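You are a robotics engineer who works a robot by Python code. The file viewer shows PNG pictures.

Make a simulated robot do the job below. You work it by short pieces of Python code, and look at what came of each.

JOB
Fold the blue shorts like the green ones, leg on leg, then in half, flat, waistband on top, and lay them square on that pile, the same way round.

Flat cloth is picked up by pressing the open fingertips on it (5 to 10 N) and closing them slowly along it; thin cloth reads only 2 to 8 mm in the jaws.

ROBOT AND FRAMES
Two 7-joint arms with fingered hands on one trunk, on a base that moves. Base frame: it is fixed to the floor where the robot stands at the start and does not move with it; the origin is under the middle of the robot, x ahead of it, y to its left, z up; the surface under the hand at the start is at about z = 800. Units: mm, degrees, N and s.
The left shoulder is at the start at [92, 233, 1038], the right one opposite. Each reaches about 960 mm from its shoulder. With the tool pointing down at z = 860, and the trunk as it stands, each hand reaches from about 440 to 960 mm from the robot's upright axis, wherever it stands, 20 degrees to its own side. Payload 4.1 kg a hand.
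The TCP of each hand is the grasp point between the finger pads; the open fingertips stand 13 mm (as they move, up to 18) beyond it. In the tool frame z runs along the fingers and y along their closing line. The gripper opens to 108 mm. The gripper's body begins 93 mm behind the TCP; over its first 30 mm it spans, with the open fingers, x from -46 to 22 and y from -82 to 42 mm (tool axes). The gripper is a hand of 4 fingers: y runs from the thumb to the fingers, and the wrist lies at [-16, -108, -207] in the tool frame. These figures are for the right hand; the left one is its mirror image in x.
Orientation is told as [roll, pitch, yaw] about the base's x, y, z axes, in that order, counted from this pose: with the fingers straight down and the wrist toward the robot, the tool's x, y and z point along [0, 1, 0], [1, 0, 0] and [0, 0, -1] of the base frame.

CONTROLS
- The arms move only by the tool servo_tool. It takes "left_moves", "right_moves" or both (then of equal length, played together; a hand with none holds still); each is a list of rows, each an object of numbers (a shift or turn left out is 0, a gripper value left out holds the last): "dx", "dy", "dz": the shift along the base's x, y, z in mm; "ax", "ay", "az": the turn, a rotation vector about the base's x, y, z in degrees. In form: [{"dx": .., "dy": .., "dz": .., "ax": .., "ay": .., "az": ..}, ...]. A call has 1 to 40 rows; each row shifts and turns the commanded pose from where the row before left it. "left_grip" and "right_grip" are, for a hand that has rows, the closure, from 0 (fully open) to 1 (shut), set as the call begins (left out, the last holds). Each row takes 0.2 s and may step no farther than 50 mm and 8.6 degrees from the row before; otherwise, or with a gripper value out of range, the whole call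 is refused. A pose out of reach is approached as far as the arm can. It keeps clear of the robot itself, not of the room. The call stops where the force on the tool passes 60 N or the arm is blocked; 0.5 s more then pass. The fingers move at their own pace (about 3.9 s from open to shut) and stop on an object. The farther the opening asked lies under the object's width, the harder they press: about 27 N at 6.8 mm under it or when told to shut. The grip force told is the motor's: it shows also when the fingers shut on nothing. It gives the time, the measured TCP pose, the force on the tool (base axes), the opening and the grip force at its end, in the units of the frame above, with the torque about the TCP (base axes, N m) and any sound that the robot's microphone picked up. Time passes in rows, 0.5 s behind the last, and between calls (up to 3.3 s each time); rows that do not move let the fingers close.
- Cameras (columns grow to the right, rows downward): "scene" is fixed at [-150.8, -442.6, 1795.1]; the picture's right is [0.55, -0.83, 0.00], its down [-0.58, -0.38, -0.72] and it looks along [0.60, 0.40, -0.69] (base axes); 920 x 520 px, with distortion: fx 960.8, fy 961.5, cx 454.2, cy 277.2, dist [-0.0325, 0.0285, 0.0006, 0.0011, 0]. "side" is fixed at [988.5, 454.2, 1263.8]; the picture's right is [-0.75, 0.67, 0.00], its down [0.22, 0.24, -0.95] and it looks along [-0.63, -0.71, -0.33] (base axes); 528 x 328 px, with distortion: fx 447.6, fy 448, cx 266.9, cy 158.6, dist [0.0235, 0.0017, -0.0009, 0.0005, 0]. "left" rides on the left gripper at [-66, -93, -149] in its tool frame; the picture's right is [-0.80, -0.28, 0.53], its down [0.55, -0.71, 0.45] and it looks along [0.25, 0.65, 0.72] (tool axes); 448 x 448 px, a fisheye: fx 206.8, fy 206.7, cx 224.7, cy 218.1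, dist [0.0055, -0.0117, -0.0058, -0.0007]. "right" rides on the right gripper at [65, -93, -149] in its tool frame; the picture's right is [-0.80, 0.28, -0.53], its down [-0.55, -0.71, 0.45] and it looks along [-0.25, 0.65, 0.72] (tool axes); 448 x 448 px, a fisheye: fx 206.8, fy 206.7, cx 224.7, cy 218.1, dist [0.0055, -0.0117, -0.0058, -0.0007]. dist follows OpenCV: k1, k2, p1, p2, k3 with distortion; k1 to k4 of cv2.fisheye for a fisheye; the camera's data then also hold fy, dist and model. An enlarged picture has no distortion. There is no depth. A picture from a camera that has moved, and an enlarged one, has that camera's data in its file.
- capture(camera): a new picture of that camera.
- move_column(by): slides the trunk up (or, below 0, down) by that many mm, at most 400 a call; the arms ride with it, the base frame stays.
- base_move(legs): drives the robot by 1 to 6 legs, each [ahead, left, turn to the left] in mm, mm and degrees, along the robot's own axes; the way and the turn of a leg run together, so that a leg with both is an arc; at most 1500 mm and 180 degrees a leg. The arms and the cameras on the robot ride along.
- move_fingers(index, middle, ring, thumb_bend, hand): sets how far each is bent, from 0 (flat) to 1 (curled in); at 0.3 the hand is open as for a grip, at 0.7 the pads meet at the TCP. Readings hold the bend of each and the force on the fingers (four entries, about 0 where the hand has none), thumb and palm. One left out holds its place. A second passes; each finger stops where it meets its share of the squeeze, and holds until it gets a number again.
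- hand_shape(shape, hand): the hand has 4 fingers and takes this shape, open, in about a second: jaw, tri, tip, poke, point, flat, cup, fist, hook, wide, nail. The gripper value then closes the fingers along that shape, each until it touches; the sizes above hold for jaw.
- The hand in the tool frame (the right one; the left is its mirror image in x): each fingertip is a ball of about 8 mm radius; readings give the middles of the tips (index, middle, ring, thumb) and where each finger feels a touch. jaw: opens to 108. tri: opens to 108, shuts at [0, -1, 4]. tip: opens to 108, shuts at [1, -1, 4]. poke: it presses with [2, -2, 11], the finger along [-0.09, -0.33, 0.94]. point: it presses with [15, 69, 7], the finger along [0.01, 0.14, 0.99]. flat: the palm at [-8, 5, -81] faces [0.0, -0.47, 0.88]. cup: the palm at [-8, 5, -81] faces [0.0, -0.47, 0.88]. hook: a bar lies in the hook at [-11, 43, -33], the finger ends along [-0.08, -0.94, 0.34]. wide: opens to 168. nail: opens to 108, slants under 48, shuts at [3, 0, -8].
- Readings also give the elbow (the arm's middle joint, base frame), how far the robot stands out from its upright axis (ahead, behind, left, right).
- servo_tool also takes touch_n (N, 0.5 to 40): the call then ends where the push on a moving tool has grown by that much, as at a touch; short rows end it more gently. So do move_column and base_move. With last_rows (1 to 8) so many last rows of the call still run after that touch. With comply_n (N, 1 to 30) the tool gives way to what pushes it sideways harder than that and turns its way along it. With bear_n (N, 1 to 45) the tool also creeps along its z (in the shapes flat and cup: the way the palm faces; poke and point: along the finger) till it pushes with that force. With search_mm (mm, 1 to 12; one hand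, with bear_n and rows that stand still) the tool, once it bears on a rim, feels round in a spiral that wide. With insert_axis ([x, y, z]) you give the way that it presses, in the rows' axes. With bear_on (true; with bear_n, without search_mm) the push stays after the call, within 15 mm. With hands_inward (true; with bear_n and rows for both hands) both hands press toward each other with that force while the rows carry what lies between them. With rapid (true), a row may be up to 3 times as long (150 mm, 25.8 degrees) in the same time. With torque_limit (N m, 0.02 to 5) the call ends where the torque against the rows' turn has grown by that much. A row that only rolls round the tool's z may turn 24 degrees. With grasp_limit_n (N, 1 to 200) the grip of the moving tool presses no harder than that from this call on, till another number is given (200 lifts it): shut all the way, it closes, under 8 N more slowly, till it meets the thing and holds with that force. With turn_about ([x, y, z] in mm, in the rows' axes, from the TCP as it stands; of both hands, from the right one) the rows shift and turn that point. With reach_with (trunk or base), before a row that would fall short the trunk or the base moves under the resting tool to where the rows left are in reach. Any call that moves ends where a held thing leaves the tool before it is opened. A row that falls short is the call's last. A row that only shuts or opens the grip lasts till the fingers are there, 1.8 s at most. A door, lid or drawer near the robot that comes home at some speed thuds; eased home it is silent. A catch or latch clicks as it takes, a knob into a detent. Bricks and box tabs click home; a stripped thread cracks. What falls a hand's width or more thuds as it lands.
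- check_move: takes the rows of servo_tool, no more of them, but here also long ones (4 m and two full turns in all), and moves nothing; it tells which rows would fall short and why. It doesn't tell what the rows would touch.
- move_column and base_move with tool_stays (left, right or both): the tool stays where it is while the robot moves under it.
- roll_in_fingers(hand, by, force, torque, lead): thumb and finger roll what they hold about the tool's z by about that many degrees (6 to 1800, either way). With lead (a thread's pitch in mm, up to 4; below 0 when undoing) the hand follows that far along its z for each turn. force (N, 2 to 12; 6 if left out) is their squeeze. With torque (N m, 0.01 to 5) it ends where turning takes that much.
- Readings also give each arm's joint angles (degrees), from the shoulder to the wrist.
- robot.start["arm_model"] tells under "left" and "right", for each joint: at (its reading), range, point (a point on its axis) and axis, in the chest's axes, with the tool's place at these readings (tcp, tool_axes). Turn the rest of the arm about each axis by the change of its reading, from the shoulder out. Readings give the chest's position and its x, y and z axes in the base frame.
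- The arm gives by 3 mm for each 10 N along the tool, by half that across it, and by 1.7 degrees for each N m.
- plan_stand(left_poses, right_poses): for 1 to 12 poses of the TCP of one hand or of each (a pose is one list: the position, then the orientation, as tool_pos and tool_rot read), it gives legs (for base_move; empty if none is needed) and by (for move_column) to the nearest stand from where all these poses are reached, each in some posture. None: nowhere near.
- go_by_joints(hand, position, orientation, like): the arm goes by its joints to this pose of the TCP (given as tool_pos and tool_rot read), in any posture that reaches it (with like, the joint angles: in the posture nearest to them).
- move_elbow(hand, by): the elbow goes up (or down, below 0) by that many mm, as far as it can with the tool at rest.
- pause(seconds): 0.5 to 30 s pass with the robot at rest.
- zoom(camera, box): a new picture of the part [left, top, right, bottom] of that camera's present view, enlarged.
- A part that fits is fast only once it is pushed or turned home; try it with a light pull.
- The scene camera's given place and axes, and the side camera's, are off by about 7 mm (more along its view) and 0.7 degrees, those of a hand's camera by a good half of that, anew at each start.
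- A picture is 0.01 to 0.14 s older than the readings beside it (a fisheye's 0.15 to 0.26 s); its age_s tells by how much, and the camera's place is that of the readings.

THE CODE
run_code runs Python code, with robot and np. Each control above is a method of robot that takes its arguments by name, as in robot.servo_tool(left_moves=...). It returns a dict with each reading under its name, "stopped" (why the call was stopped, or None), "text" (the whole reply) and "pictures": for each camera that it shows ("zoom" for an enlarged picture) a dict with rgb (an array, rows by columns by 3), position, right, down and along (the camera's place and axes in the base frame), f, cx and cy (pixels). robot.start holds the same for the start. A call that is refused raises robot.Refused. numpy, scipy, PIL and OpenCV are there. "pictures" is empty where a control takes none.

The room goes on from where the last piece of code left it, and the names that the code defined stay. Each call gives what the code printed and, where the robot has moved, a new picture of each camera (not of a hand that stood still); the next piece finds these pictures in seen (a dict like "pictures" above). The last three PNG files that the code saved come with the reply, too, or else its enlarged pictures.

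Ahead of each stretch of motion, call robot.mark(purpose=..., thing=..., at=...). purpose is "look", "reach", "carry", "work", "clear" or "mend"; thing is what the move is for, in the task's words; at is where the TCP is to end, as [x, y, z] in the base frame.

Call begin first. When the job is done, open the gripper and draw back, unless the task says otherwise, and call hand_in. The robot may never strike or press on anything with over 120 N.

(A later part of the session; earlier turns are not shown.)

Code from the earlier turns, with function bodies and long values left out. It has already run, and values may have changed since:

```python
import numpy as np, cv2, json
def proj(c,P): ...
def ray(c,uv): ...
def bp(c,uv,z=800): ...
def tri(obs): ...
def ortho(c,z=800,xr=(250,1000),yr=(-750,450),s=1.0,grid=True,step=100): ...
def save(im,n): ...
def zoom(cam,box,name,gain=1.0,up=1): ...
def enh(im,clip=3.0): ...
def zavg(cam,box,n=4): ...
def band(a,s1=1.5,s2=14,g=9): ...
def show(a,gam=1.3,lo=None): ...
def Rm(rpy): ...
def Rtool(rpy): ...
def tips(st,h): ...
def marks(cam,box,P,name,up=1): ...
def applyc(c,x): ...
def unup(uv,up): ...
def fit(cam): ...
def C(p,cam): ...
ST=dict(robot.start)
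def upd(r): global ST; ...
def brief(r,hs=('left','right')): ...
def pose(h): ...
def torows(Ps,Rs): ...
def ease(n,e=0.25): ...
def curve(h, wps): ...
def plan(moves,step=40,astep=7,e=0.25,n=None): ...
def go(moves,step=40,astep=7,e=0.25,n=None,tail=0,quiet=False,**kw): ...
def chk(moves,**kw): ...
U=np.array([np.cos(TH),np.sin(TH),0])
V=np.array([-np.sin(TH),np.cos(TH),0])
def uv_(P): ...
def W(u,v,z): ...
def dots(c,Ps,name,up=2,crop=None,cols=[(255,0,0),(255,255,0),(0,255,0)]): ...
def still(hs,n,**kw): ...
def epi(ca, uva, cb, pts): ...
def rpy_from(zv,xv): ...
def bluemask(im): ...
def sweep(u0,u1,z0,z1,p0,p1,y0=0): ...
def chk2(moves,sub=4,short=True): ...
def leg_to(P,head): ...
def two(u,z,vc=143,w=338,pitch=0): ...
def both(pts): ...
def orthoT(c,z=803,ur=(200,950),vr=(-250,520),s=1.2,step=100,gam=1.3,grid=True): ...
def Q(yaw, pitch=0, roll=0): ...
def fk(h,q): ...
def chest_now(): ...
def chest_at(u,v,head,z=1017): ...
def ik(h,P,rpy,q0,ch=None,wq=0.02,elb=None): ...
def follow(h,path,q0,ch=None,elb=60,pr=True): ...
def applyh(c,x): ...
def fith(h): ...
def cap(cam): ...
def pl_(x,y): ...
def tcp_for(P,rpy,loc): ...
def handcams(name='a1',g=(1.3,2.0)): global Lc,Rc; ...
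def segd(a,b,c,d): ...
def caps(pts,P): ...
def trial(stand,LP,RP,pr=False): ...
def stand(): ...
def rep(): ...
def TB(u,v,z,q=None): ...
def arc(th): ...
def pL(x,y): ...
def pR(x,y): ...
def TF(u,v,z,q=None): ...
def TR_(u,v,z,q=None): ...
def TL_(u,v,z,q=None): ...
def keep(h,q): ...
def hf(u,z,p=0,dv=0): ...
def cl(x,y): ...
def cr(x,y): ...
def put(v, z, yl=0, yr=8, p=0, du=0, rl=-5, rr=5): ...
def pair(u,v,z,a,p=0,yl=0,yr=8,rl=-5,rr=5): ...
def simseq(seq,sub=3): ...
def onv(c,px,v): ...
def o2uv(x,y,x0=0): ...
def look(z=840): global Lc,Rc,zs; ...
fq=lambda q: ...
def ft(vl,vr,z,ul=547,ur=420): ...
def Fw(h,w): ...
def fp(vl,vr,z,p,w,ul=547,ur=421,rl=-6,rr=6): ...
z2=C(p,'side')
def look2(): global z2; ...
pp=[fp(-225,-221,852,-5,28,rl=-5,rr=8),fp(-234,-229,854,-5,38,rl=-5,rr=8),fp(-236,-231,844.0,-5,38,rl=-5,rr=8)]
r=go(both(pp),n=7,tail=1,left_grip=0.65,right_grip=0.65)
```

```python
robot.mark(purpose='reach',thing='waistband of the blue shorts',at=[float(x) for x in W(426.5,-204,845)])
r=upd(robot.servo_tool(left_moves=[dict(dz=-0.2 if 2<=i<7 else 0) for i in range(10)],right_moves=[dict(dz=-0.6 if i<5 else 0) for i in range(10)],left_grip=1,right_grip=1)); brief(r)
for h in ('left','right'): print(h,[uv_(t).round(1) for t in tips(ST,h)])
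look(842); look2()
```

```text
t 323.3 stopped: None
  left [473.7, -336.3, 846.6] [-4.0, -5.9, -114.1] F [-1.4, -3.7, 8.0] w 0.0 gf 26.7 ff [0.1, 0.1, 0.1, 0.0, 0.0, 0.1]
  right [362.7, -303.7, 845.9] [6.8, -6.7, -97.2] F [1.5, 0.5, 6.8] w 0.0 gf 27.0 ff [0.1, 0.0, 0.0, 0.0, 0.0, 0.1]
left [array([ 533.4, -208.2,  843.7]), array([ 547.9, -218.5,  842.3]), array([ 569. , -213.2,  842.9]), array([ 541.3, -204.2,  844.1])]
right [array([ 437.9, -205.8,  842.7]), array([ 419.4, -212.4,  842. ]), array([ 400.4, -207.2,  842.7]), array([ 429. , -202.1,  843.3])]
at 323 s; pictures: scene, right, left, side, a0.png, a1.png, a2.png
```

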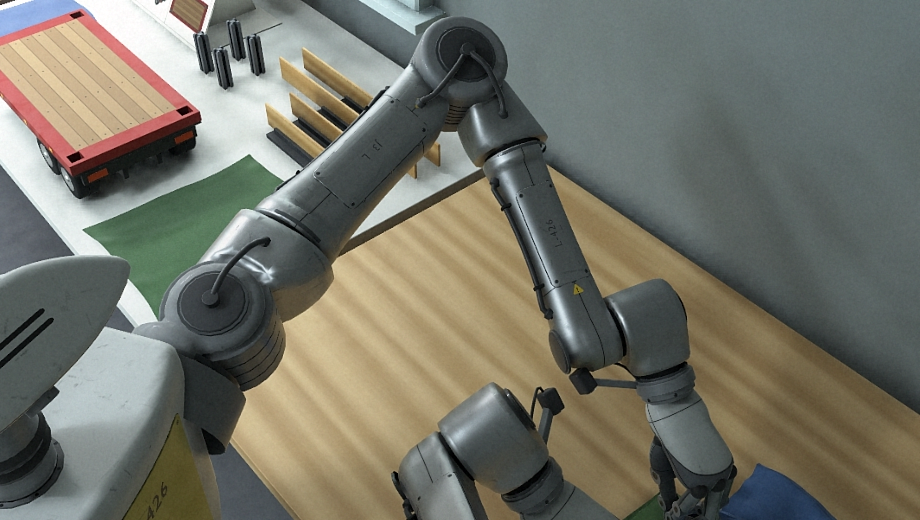

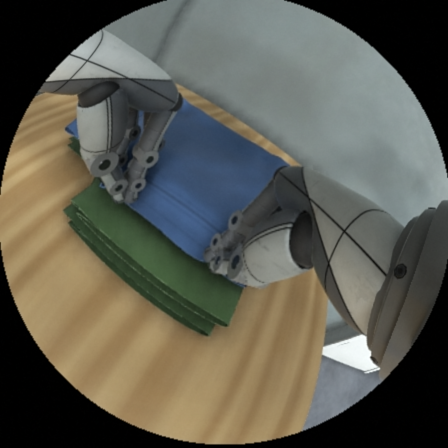

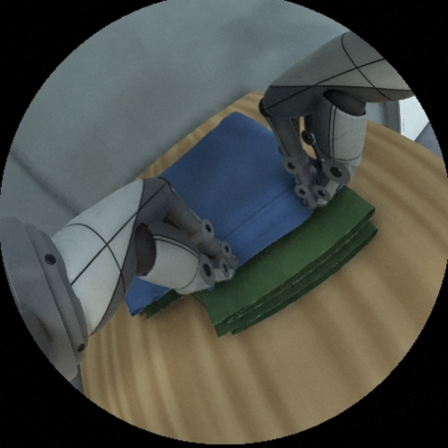

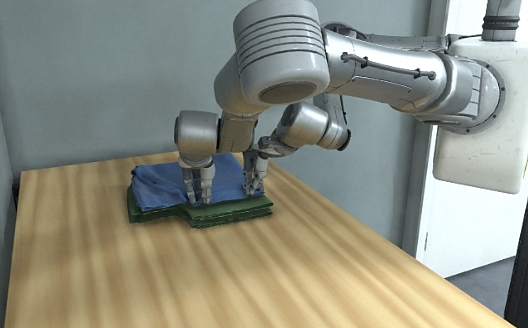

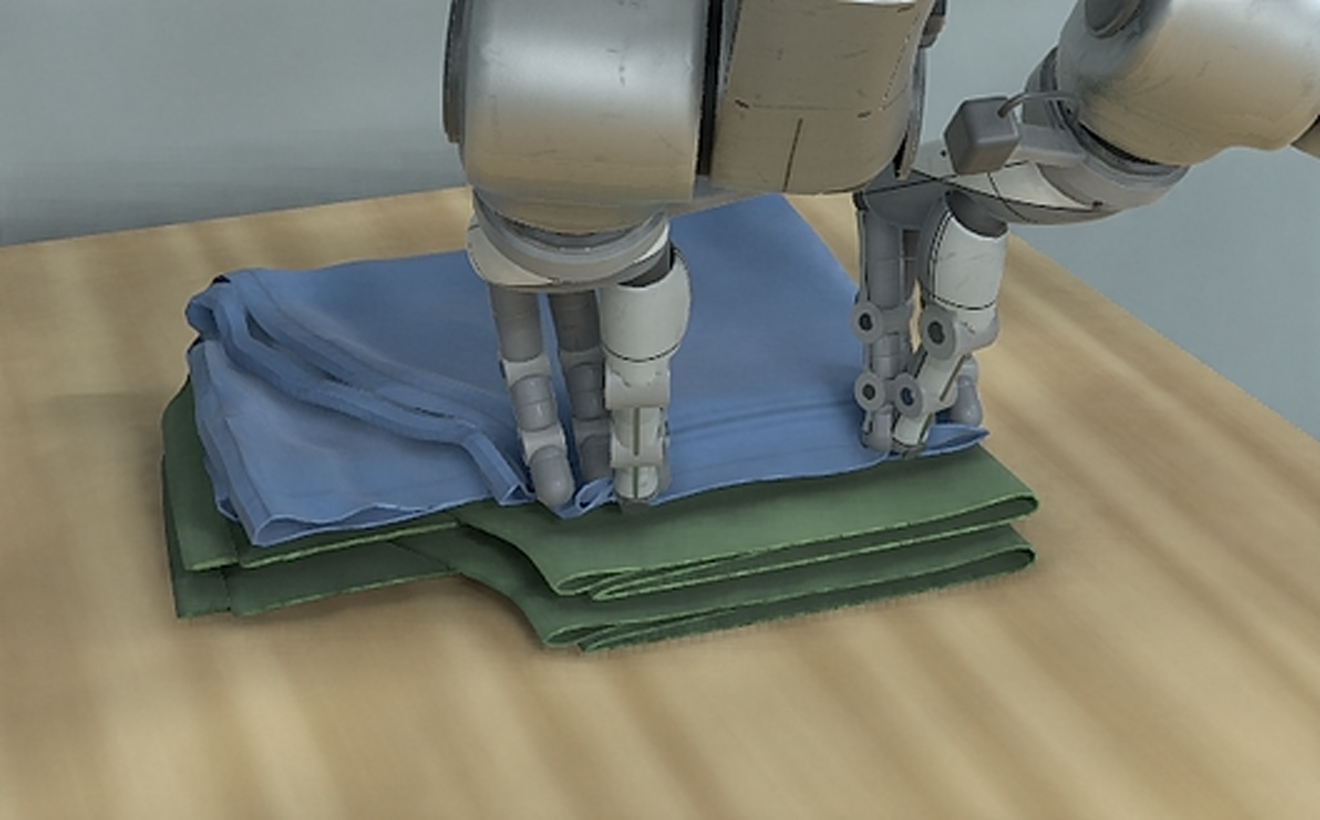

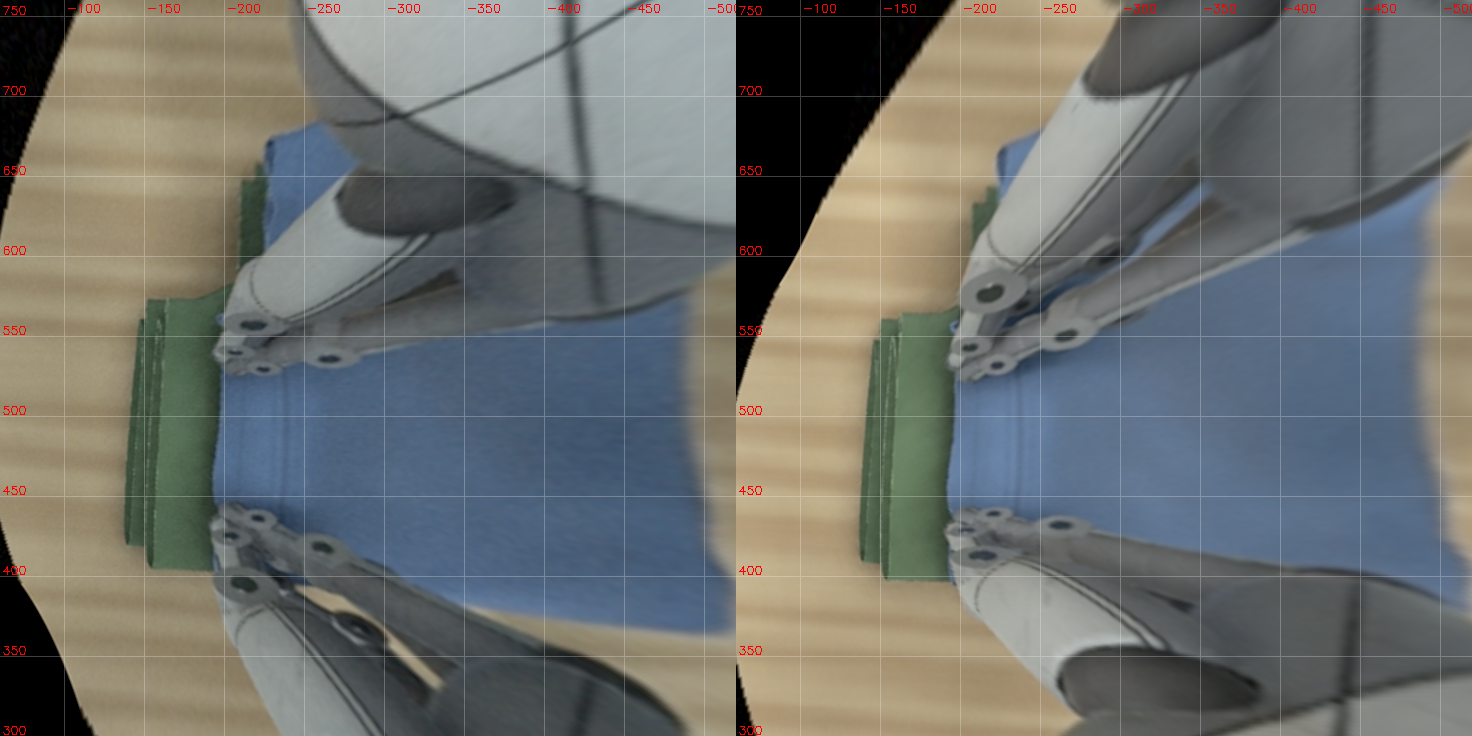

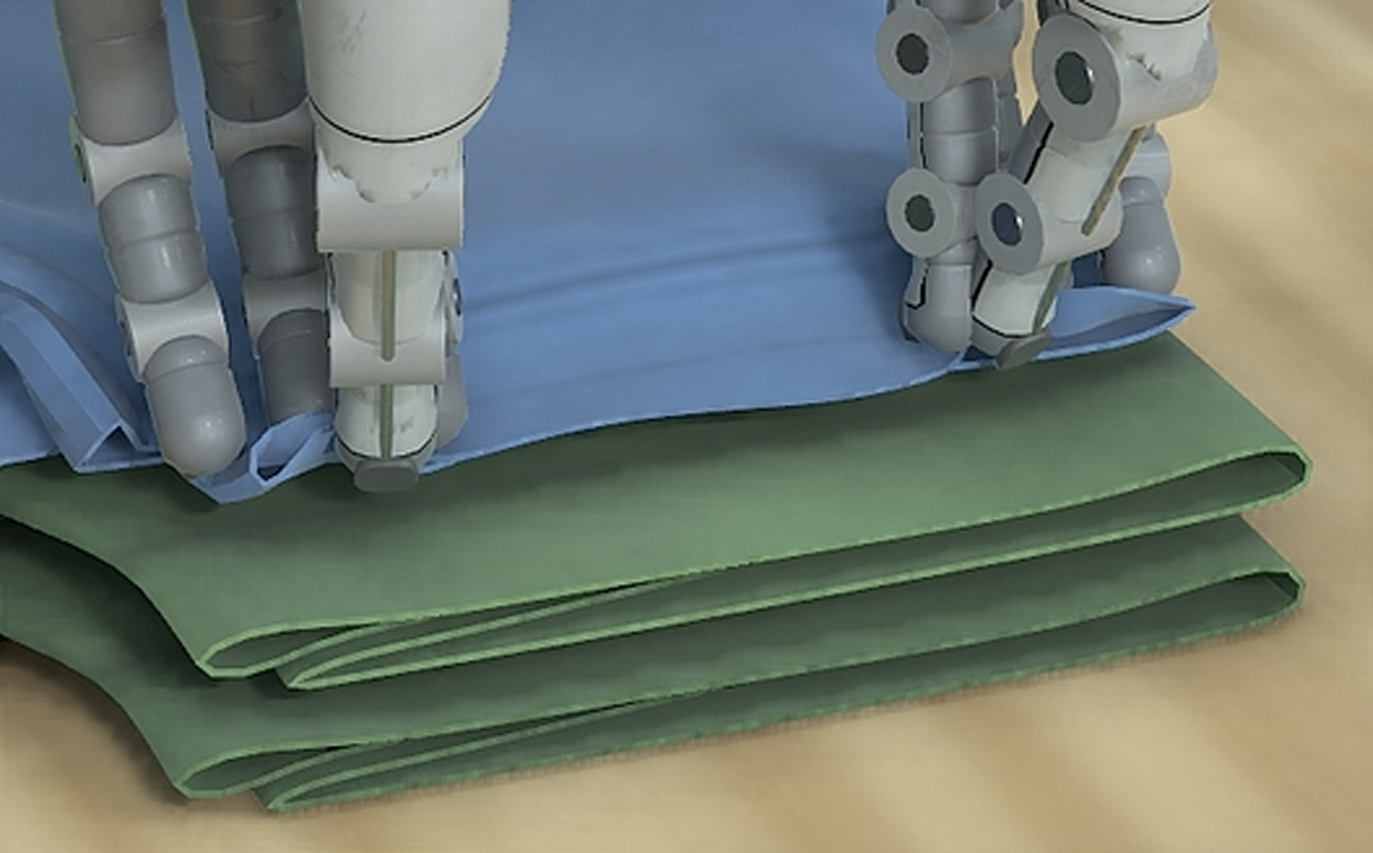

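```python
def shift(du,dv,dz,dl=(0,0,0)):
    return {h:[(pose(h)[0]+du*U+dv*V+np.array([0,0,dz])+(dl[0]*U+dl[1]*V+np.array([0,0,dl[2]]) if h=='left' else 0),pose(h)[1])] for h in ('left','right')}
robot.mark(purpose='work',thing='waistband of the blue shorts',at=[float(x) for x in W(427,-172,850)])
m1=shift(0,3,7); m2=shift(0.5,13,10)
r=go({h:m1[h]+m2[h] for h in m1},step=5,tail=1)
for h in ('left','right'): print(h,[uv_(t).round(1) for t in tips(ST,h)])
look(842); look2()
```

```text
t 324.8 stopped: None
  left [477.4, -323.7, 852.7] [-4.2, -5.6, -114.0] F [-0.7, -2.9, 0.5] w 0.0 gf 26.9 ff [0.0, 0.1, 0.0, 0.1, 0.1, 0.0]
  right [366.4, -291.2, 853.1] [6.8, -6.6, -97.3] F [0.3, 1.0, 1.0] w 0.0 gf 27.2 ff [0.0, 0.0, 0.0, 0.1, 0.1, 0.0]
left [array([ 533.9, -195.1,  849.8]), array([ 550.2, -205.5,  848.7]), array([ 570.5, -200.5,  850.9]), array([ 541.8, -191.1,  850.3])]
right [array([ 438.4, -192.8,  849.9]), array([ 419.3, -198.7,  849.9]), array([ 400.9, -194.1,  849.9]), array([ 429.5, -189. ,  850.5])]
at 325 s; pictures: scene, right, left, side, a0.png, a1.png, a2.png
```

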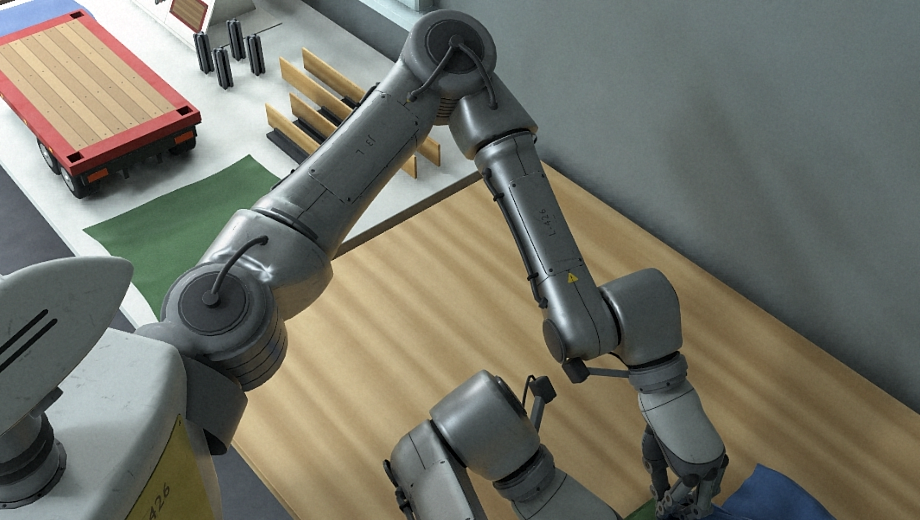

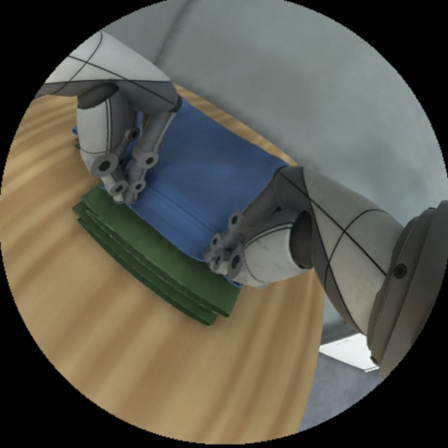

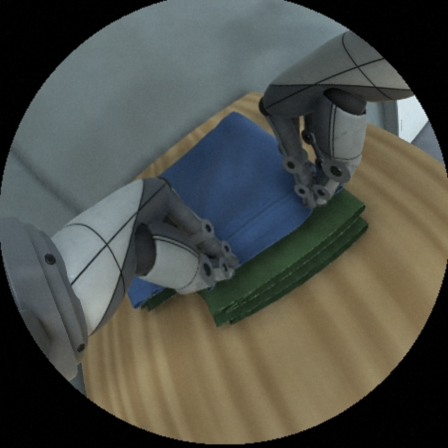

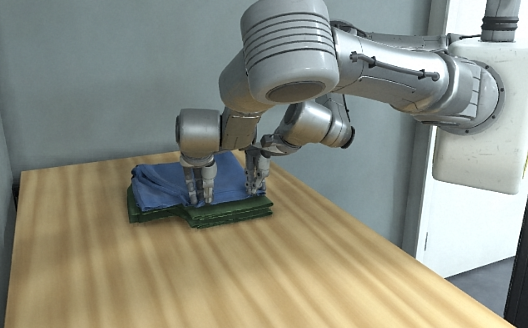

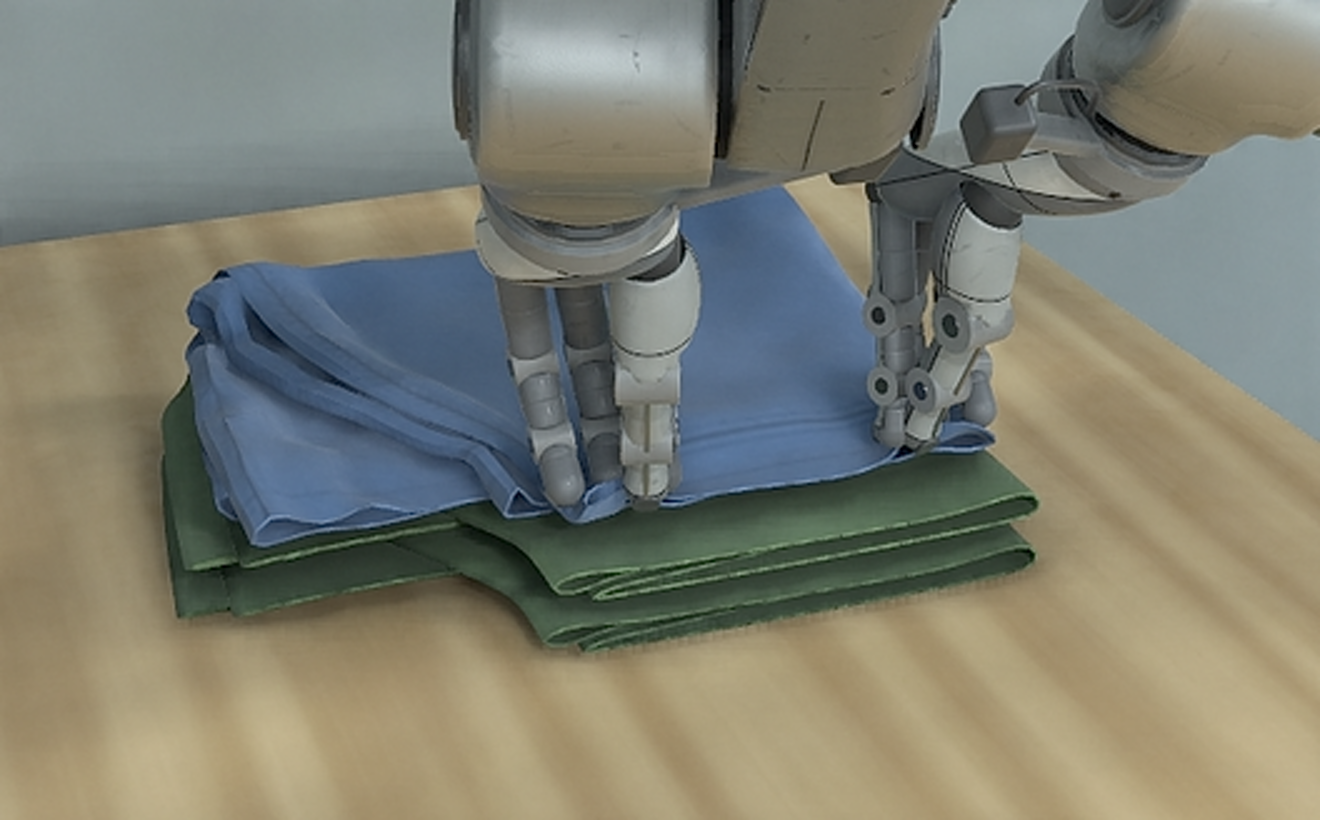

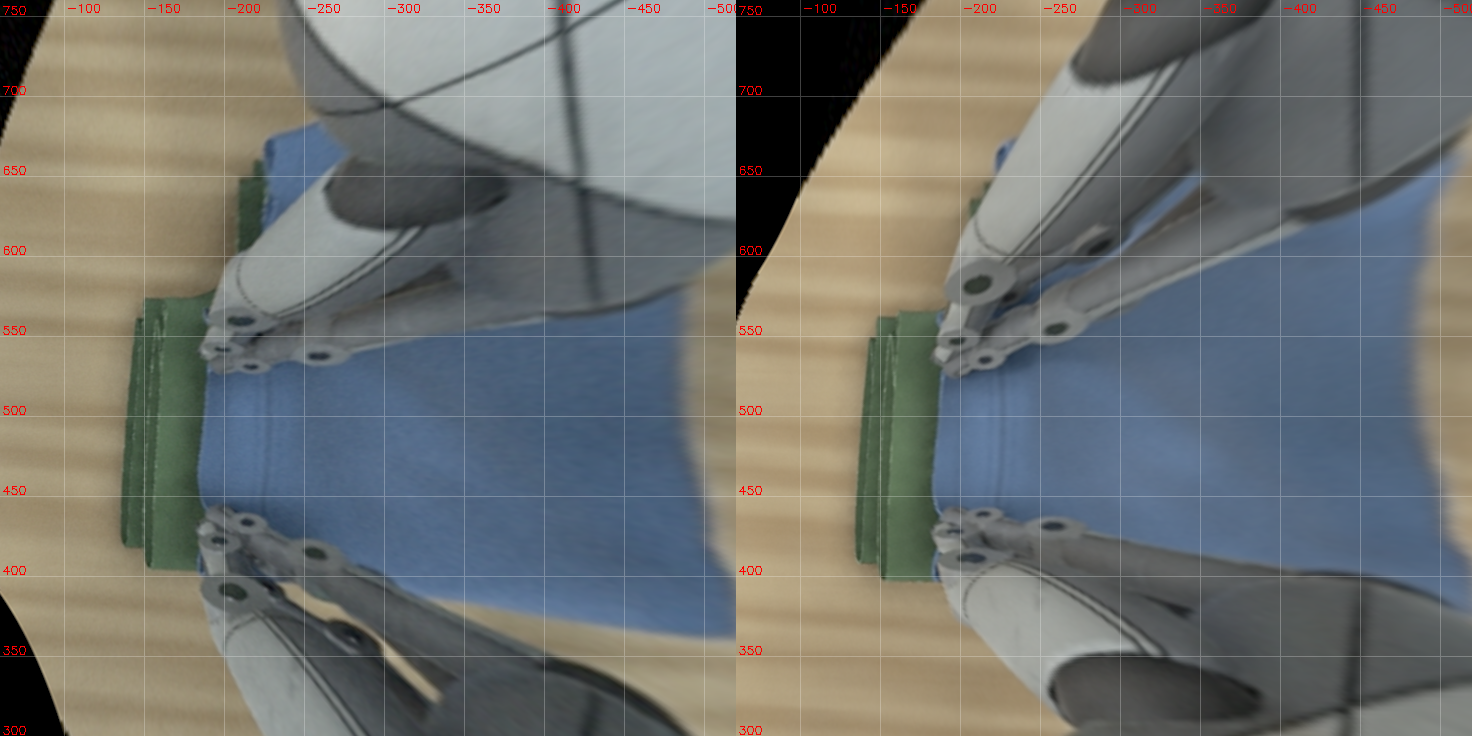

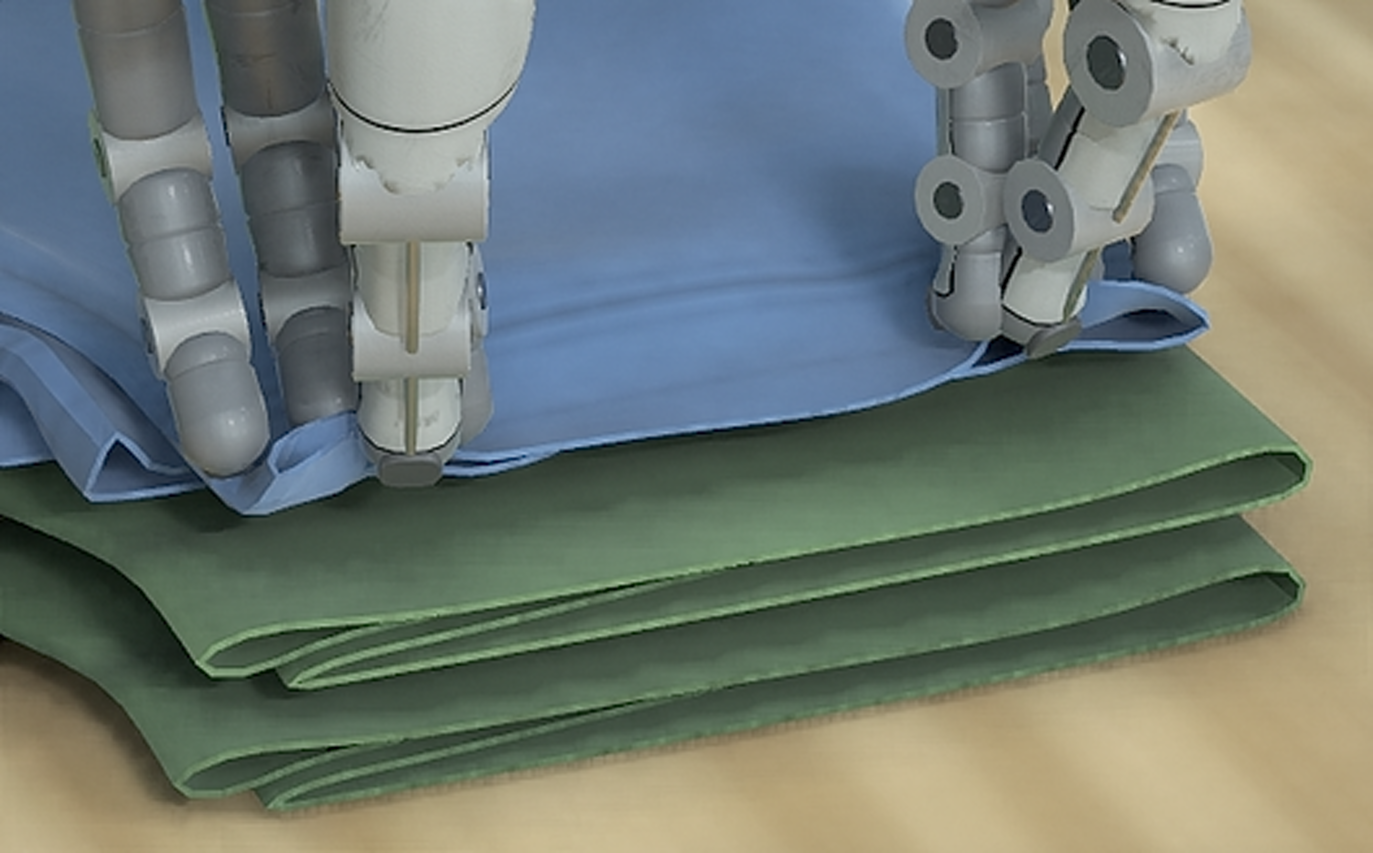

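```python
robot.mark(purpose='work',thing='waistband of the blue shorts',at=[float(x) for x in W(428,-167,850)])
m1=shift(0.5,12,2); m2=shift(1,25,-2)
r=go({h:m1[h]+m2[h] for h in m1},step=5,tail=1)
for h in ('left','right'): print(h,[uv_(t).round(1) for t in tips(ST,h)])
print(ST['left_joint angles'],ST['right_joint angles'])
look(842); look2()
```

```text
t 326.8 stopped: None
  left [485.3, -299.0, 850.8] [-4.2, -5.6, -114.0] F [-0.9, -1.0, 1.2] w 0.0 gf 26.3 ff [0.0, 0.0, 0.1, 0.0, 0.1, 0.1]
  right [374.0, -267.7, 851.6] [6.8, -6.6, -97.2] F [2.5, 0.3, 1.5] w 0.0 gf 27.0 ff [0.0, 0.1, 0.0, 0.1, 0.0, 0.0]
left [array([ 535.4, -169.2,  847.9]), array([ 551.7, -179.6,  846.8]), array([ 572. , -174.6,  849. ]), array([ 543.3, -165.2,  848.4])]
right [array([ 439.9, -168.1,  848.4]), array([ 420.8, -174.1,  848.4]), array([ 402.4, -169.5,  848.4]), array([ 431. , -164.4,  849. ])]
[87.4, 99.3, -112.4, 129.8, 84.2, -15.7, 7.9] [100.9, -6.3, -91.3, 98.7, 61.5, -103.0, 151.2]
at 327 s; pictures: scene, right, left, side, a0.png, a1.png, a2.png
```

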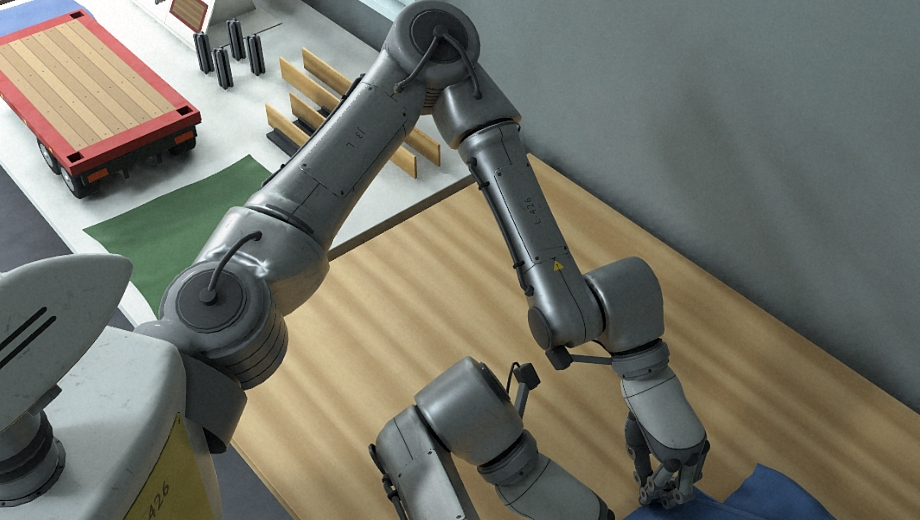

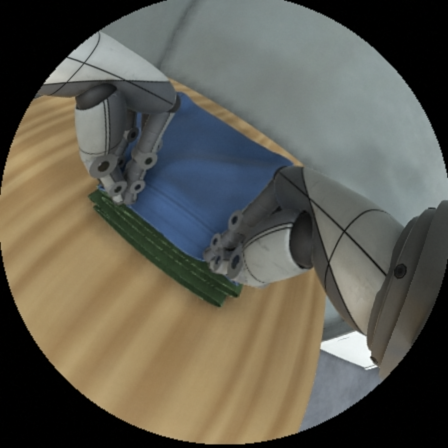

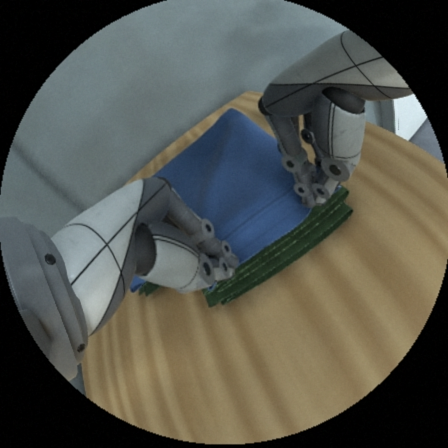

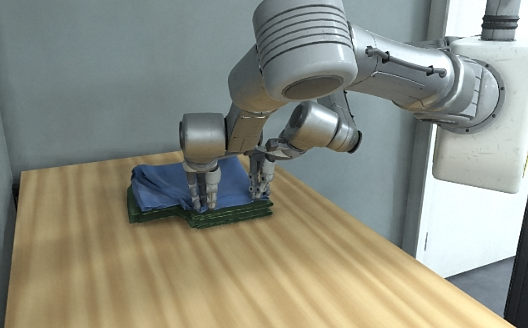

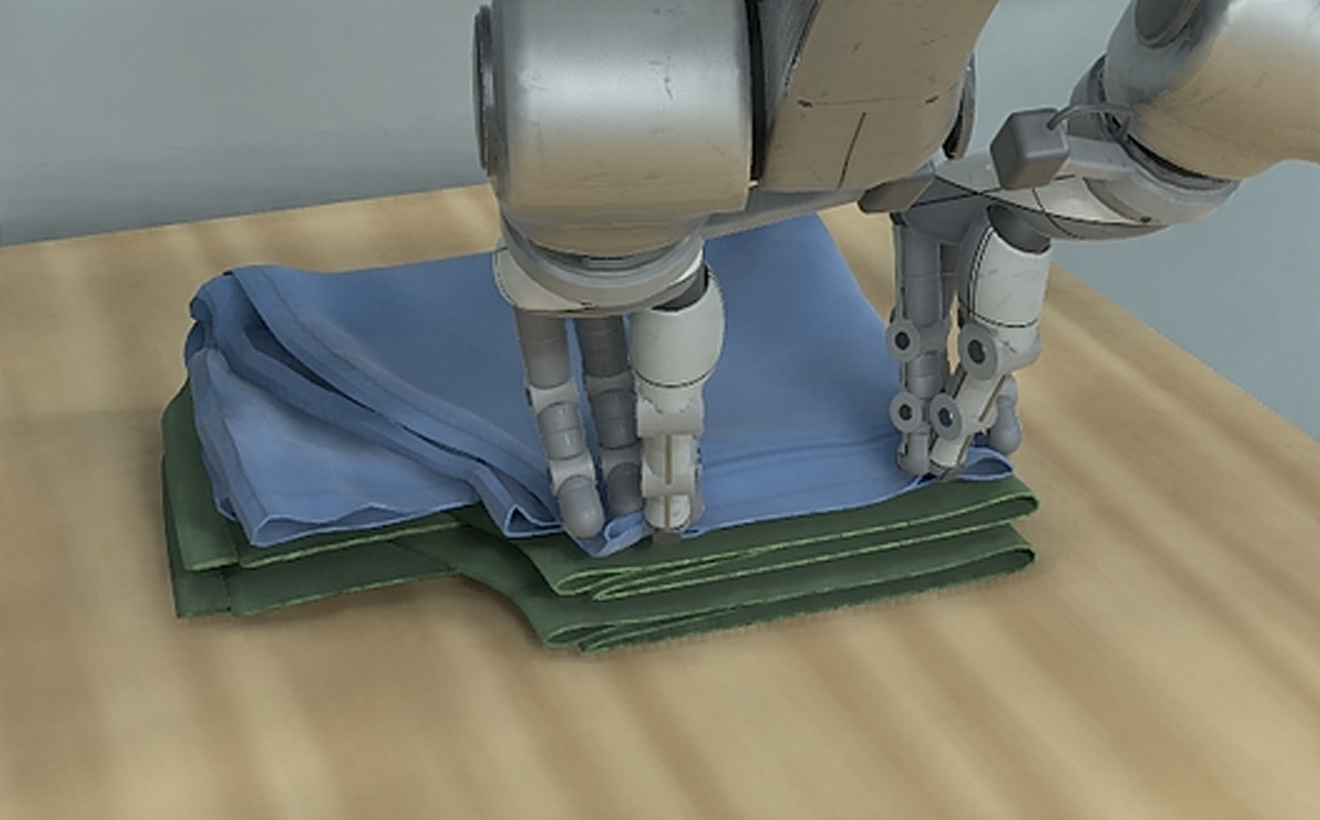

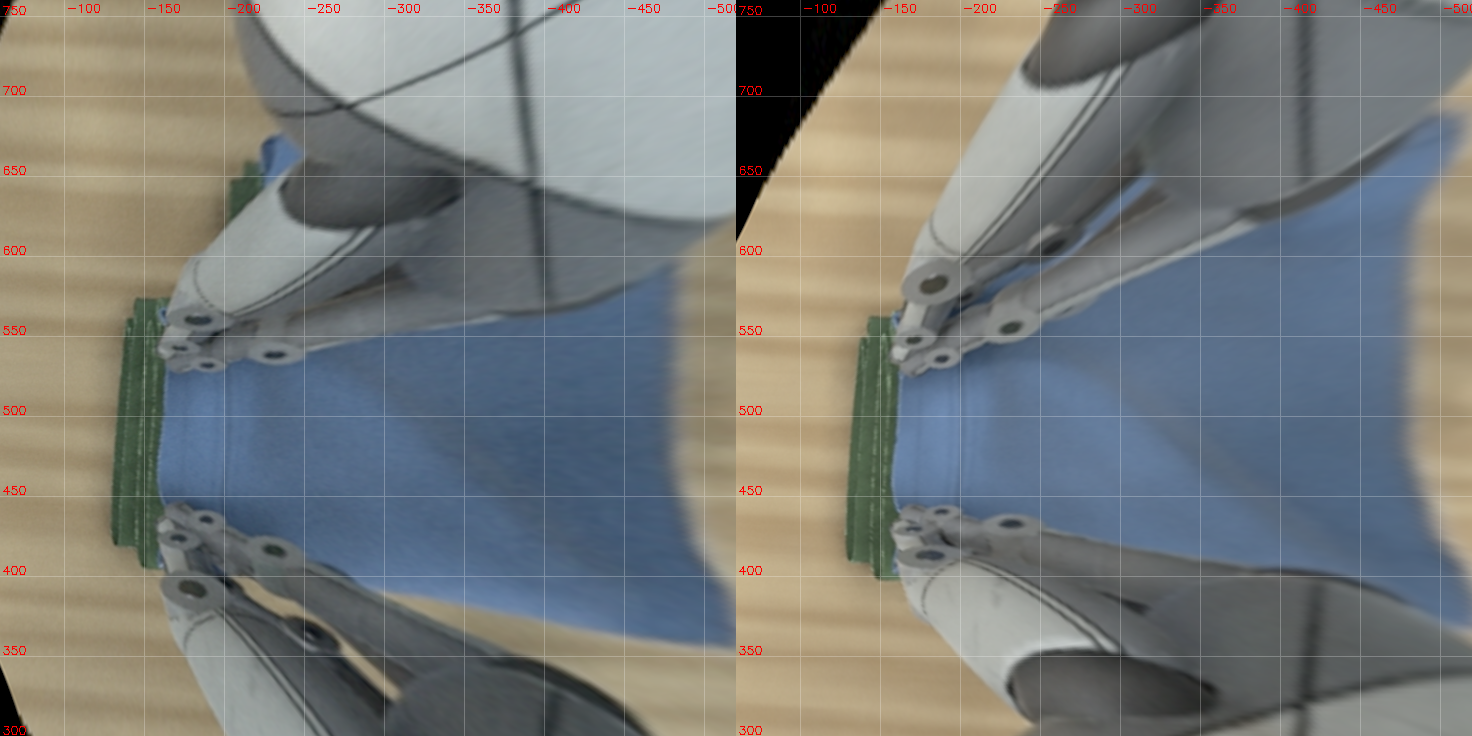

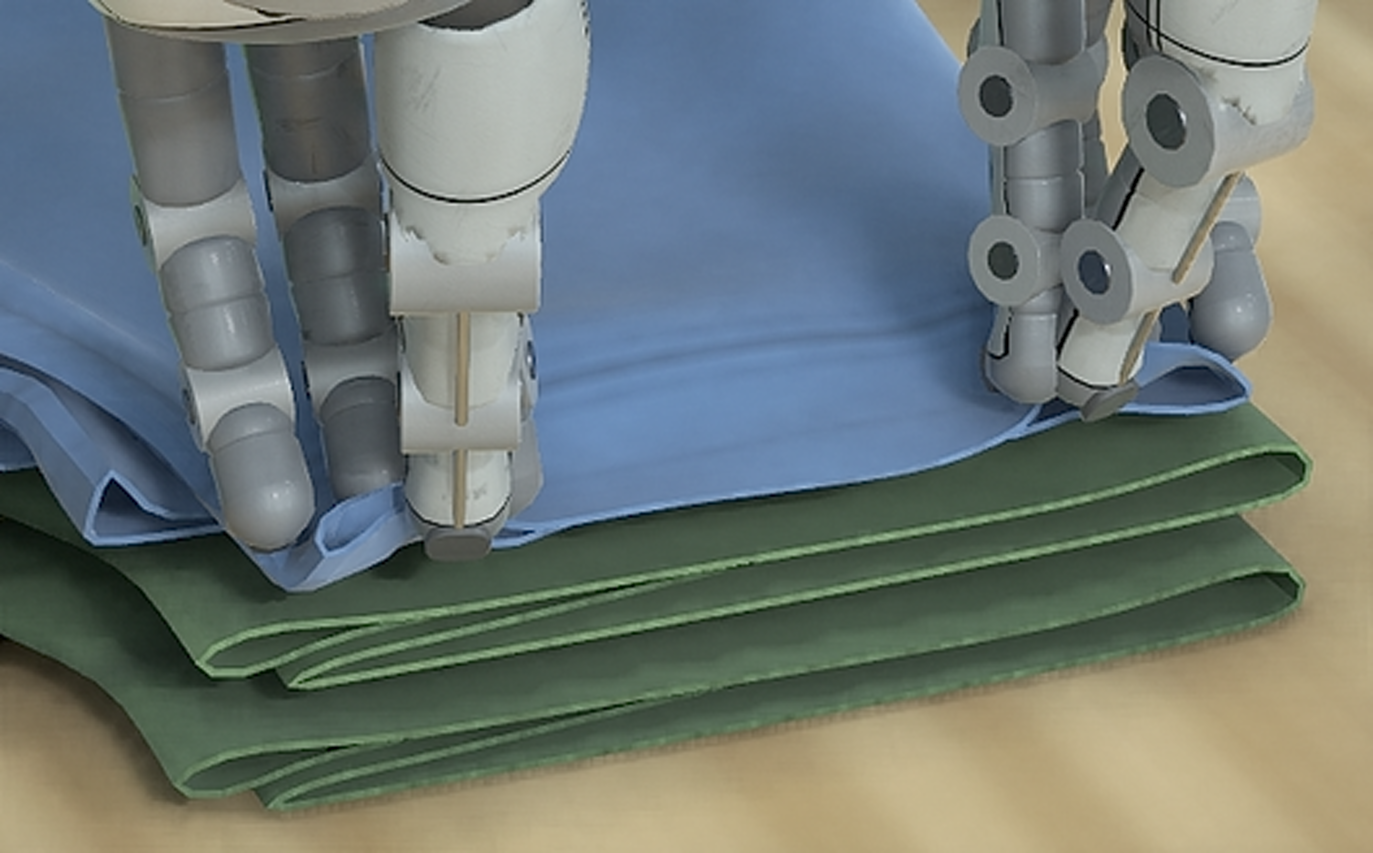

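```python
print('under corner',uv_(bp(z2,np.array([88,543])/2.6,834)),'top corner',uv_(bp(z2,np.array([285,590])/2.6,838)),'green corner',uv_(bp(z2,np.array([200,668])/2.6,828)))
robot.mark(purpose='clear',thing='waistband of the blue shorts',at=[float(x) for x in fp(-180,-176,872,12,46,ul=550,rl=-7,rr=8)[1][0]])
pp=[fp(-180,-175,844.5,2,23,ul=551,rl=-6,rr=8),fp(-180,-175,843.5,10,46,ul=551,rl=-7,rr=8)]
up=[fp(-180,-176,872,12,46,ul=551,rl=-7,rr=8)]
if chk2(both(pp+up)):
    r=go(both(pp),n=10,e=0.1,left_grip=0.58,right_grip=0.58)
    r=go(both(up),step=9,tail=1)
rep(); print(ST['left_joint angles'],ST['right_joint angles'])
for h in ('left','right'): print(h,[uv_(t).round(1) for t in tips(ST,h)])
look(842); look2()
```

```text
under corner [ 592.7 -201.7  834. ] top corner [ 572.7 -163.2  838. ] green corner [ 587.3 -162.7  828. ]
every row is in reach
t 329.4 stopped: None
  left [493.7, -279.4, 854.2] [-8.6, 9.0, -115.5] F [-0.9, -1.3, 0.9] w 45.1 gf 0.1 ff [0.0, 0.0, 0.1, 0.0, 0.0, 0.0]
  right [375.7, -246.2, 853.4] [9.7, 8.5, -94.7] F [1.4, -0.2, 1.7] w 46.2 gf 0.1 ff [0.1, 0.0, 0.1, 0.0, 0.0, 0.0]
t 330.6 stopped: None
  left [495.0, -280.2, 882.9] [-8.8, 10.7, -116.0] F [-0.3, 0.5, 0.2] w 45.1 gf 0.1 ff [0.0, 0.1, 0.0, 0.1, 0.0, 0.1]
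  right [375.9, -247.2, 883.5] [10.1, 10.3, -94.7] F [1.0, 1.0, -1.1] w 46.2 gf 0.0 ff [0.0, 0.1, 0.0, 0.0, 0.0, 0.0]
stand [np.float64(-30.3), np.float64(102.6), -60.0, 1102.5] L [ 549.1 -148.3  882.9] R [ 425.6 -146.   883.5] elbows [ 572.4  227.5 1235. ] [ 121.6 -325.  1167. ]
[95.4, 96.5, -106.9, 124.4, 107.5, -41.8, -2.6] [102.6, 1.8, -84.7, 104.0, 70.2, -90.9, 149.0]
left [array([ 534. , -174.2,  874.3]), array([ 553.5, -178.4,  871.7]), array([ 570.3, -183.1,  873.5]), array([ 558.3, -117.4,  885.1])]
right [array([ 439.7, -172.8,  875.6]), array([ 421.7, -175.9,  872.1]), array([ 404.1, -179.7,  873.7]), array([ 417.7, -115.9,  884.9])]
at 331 s; pictures: scene, right, left, side, a0.png, a1.png, a2.png
```

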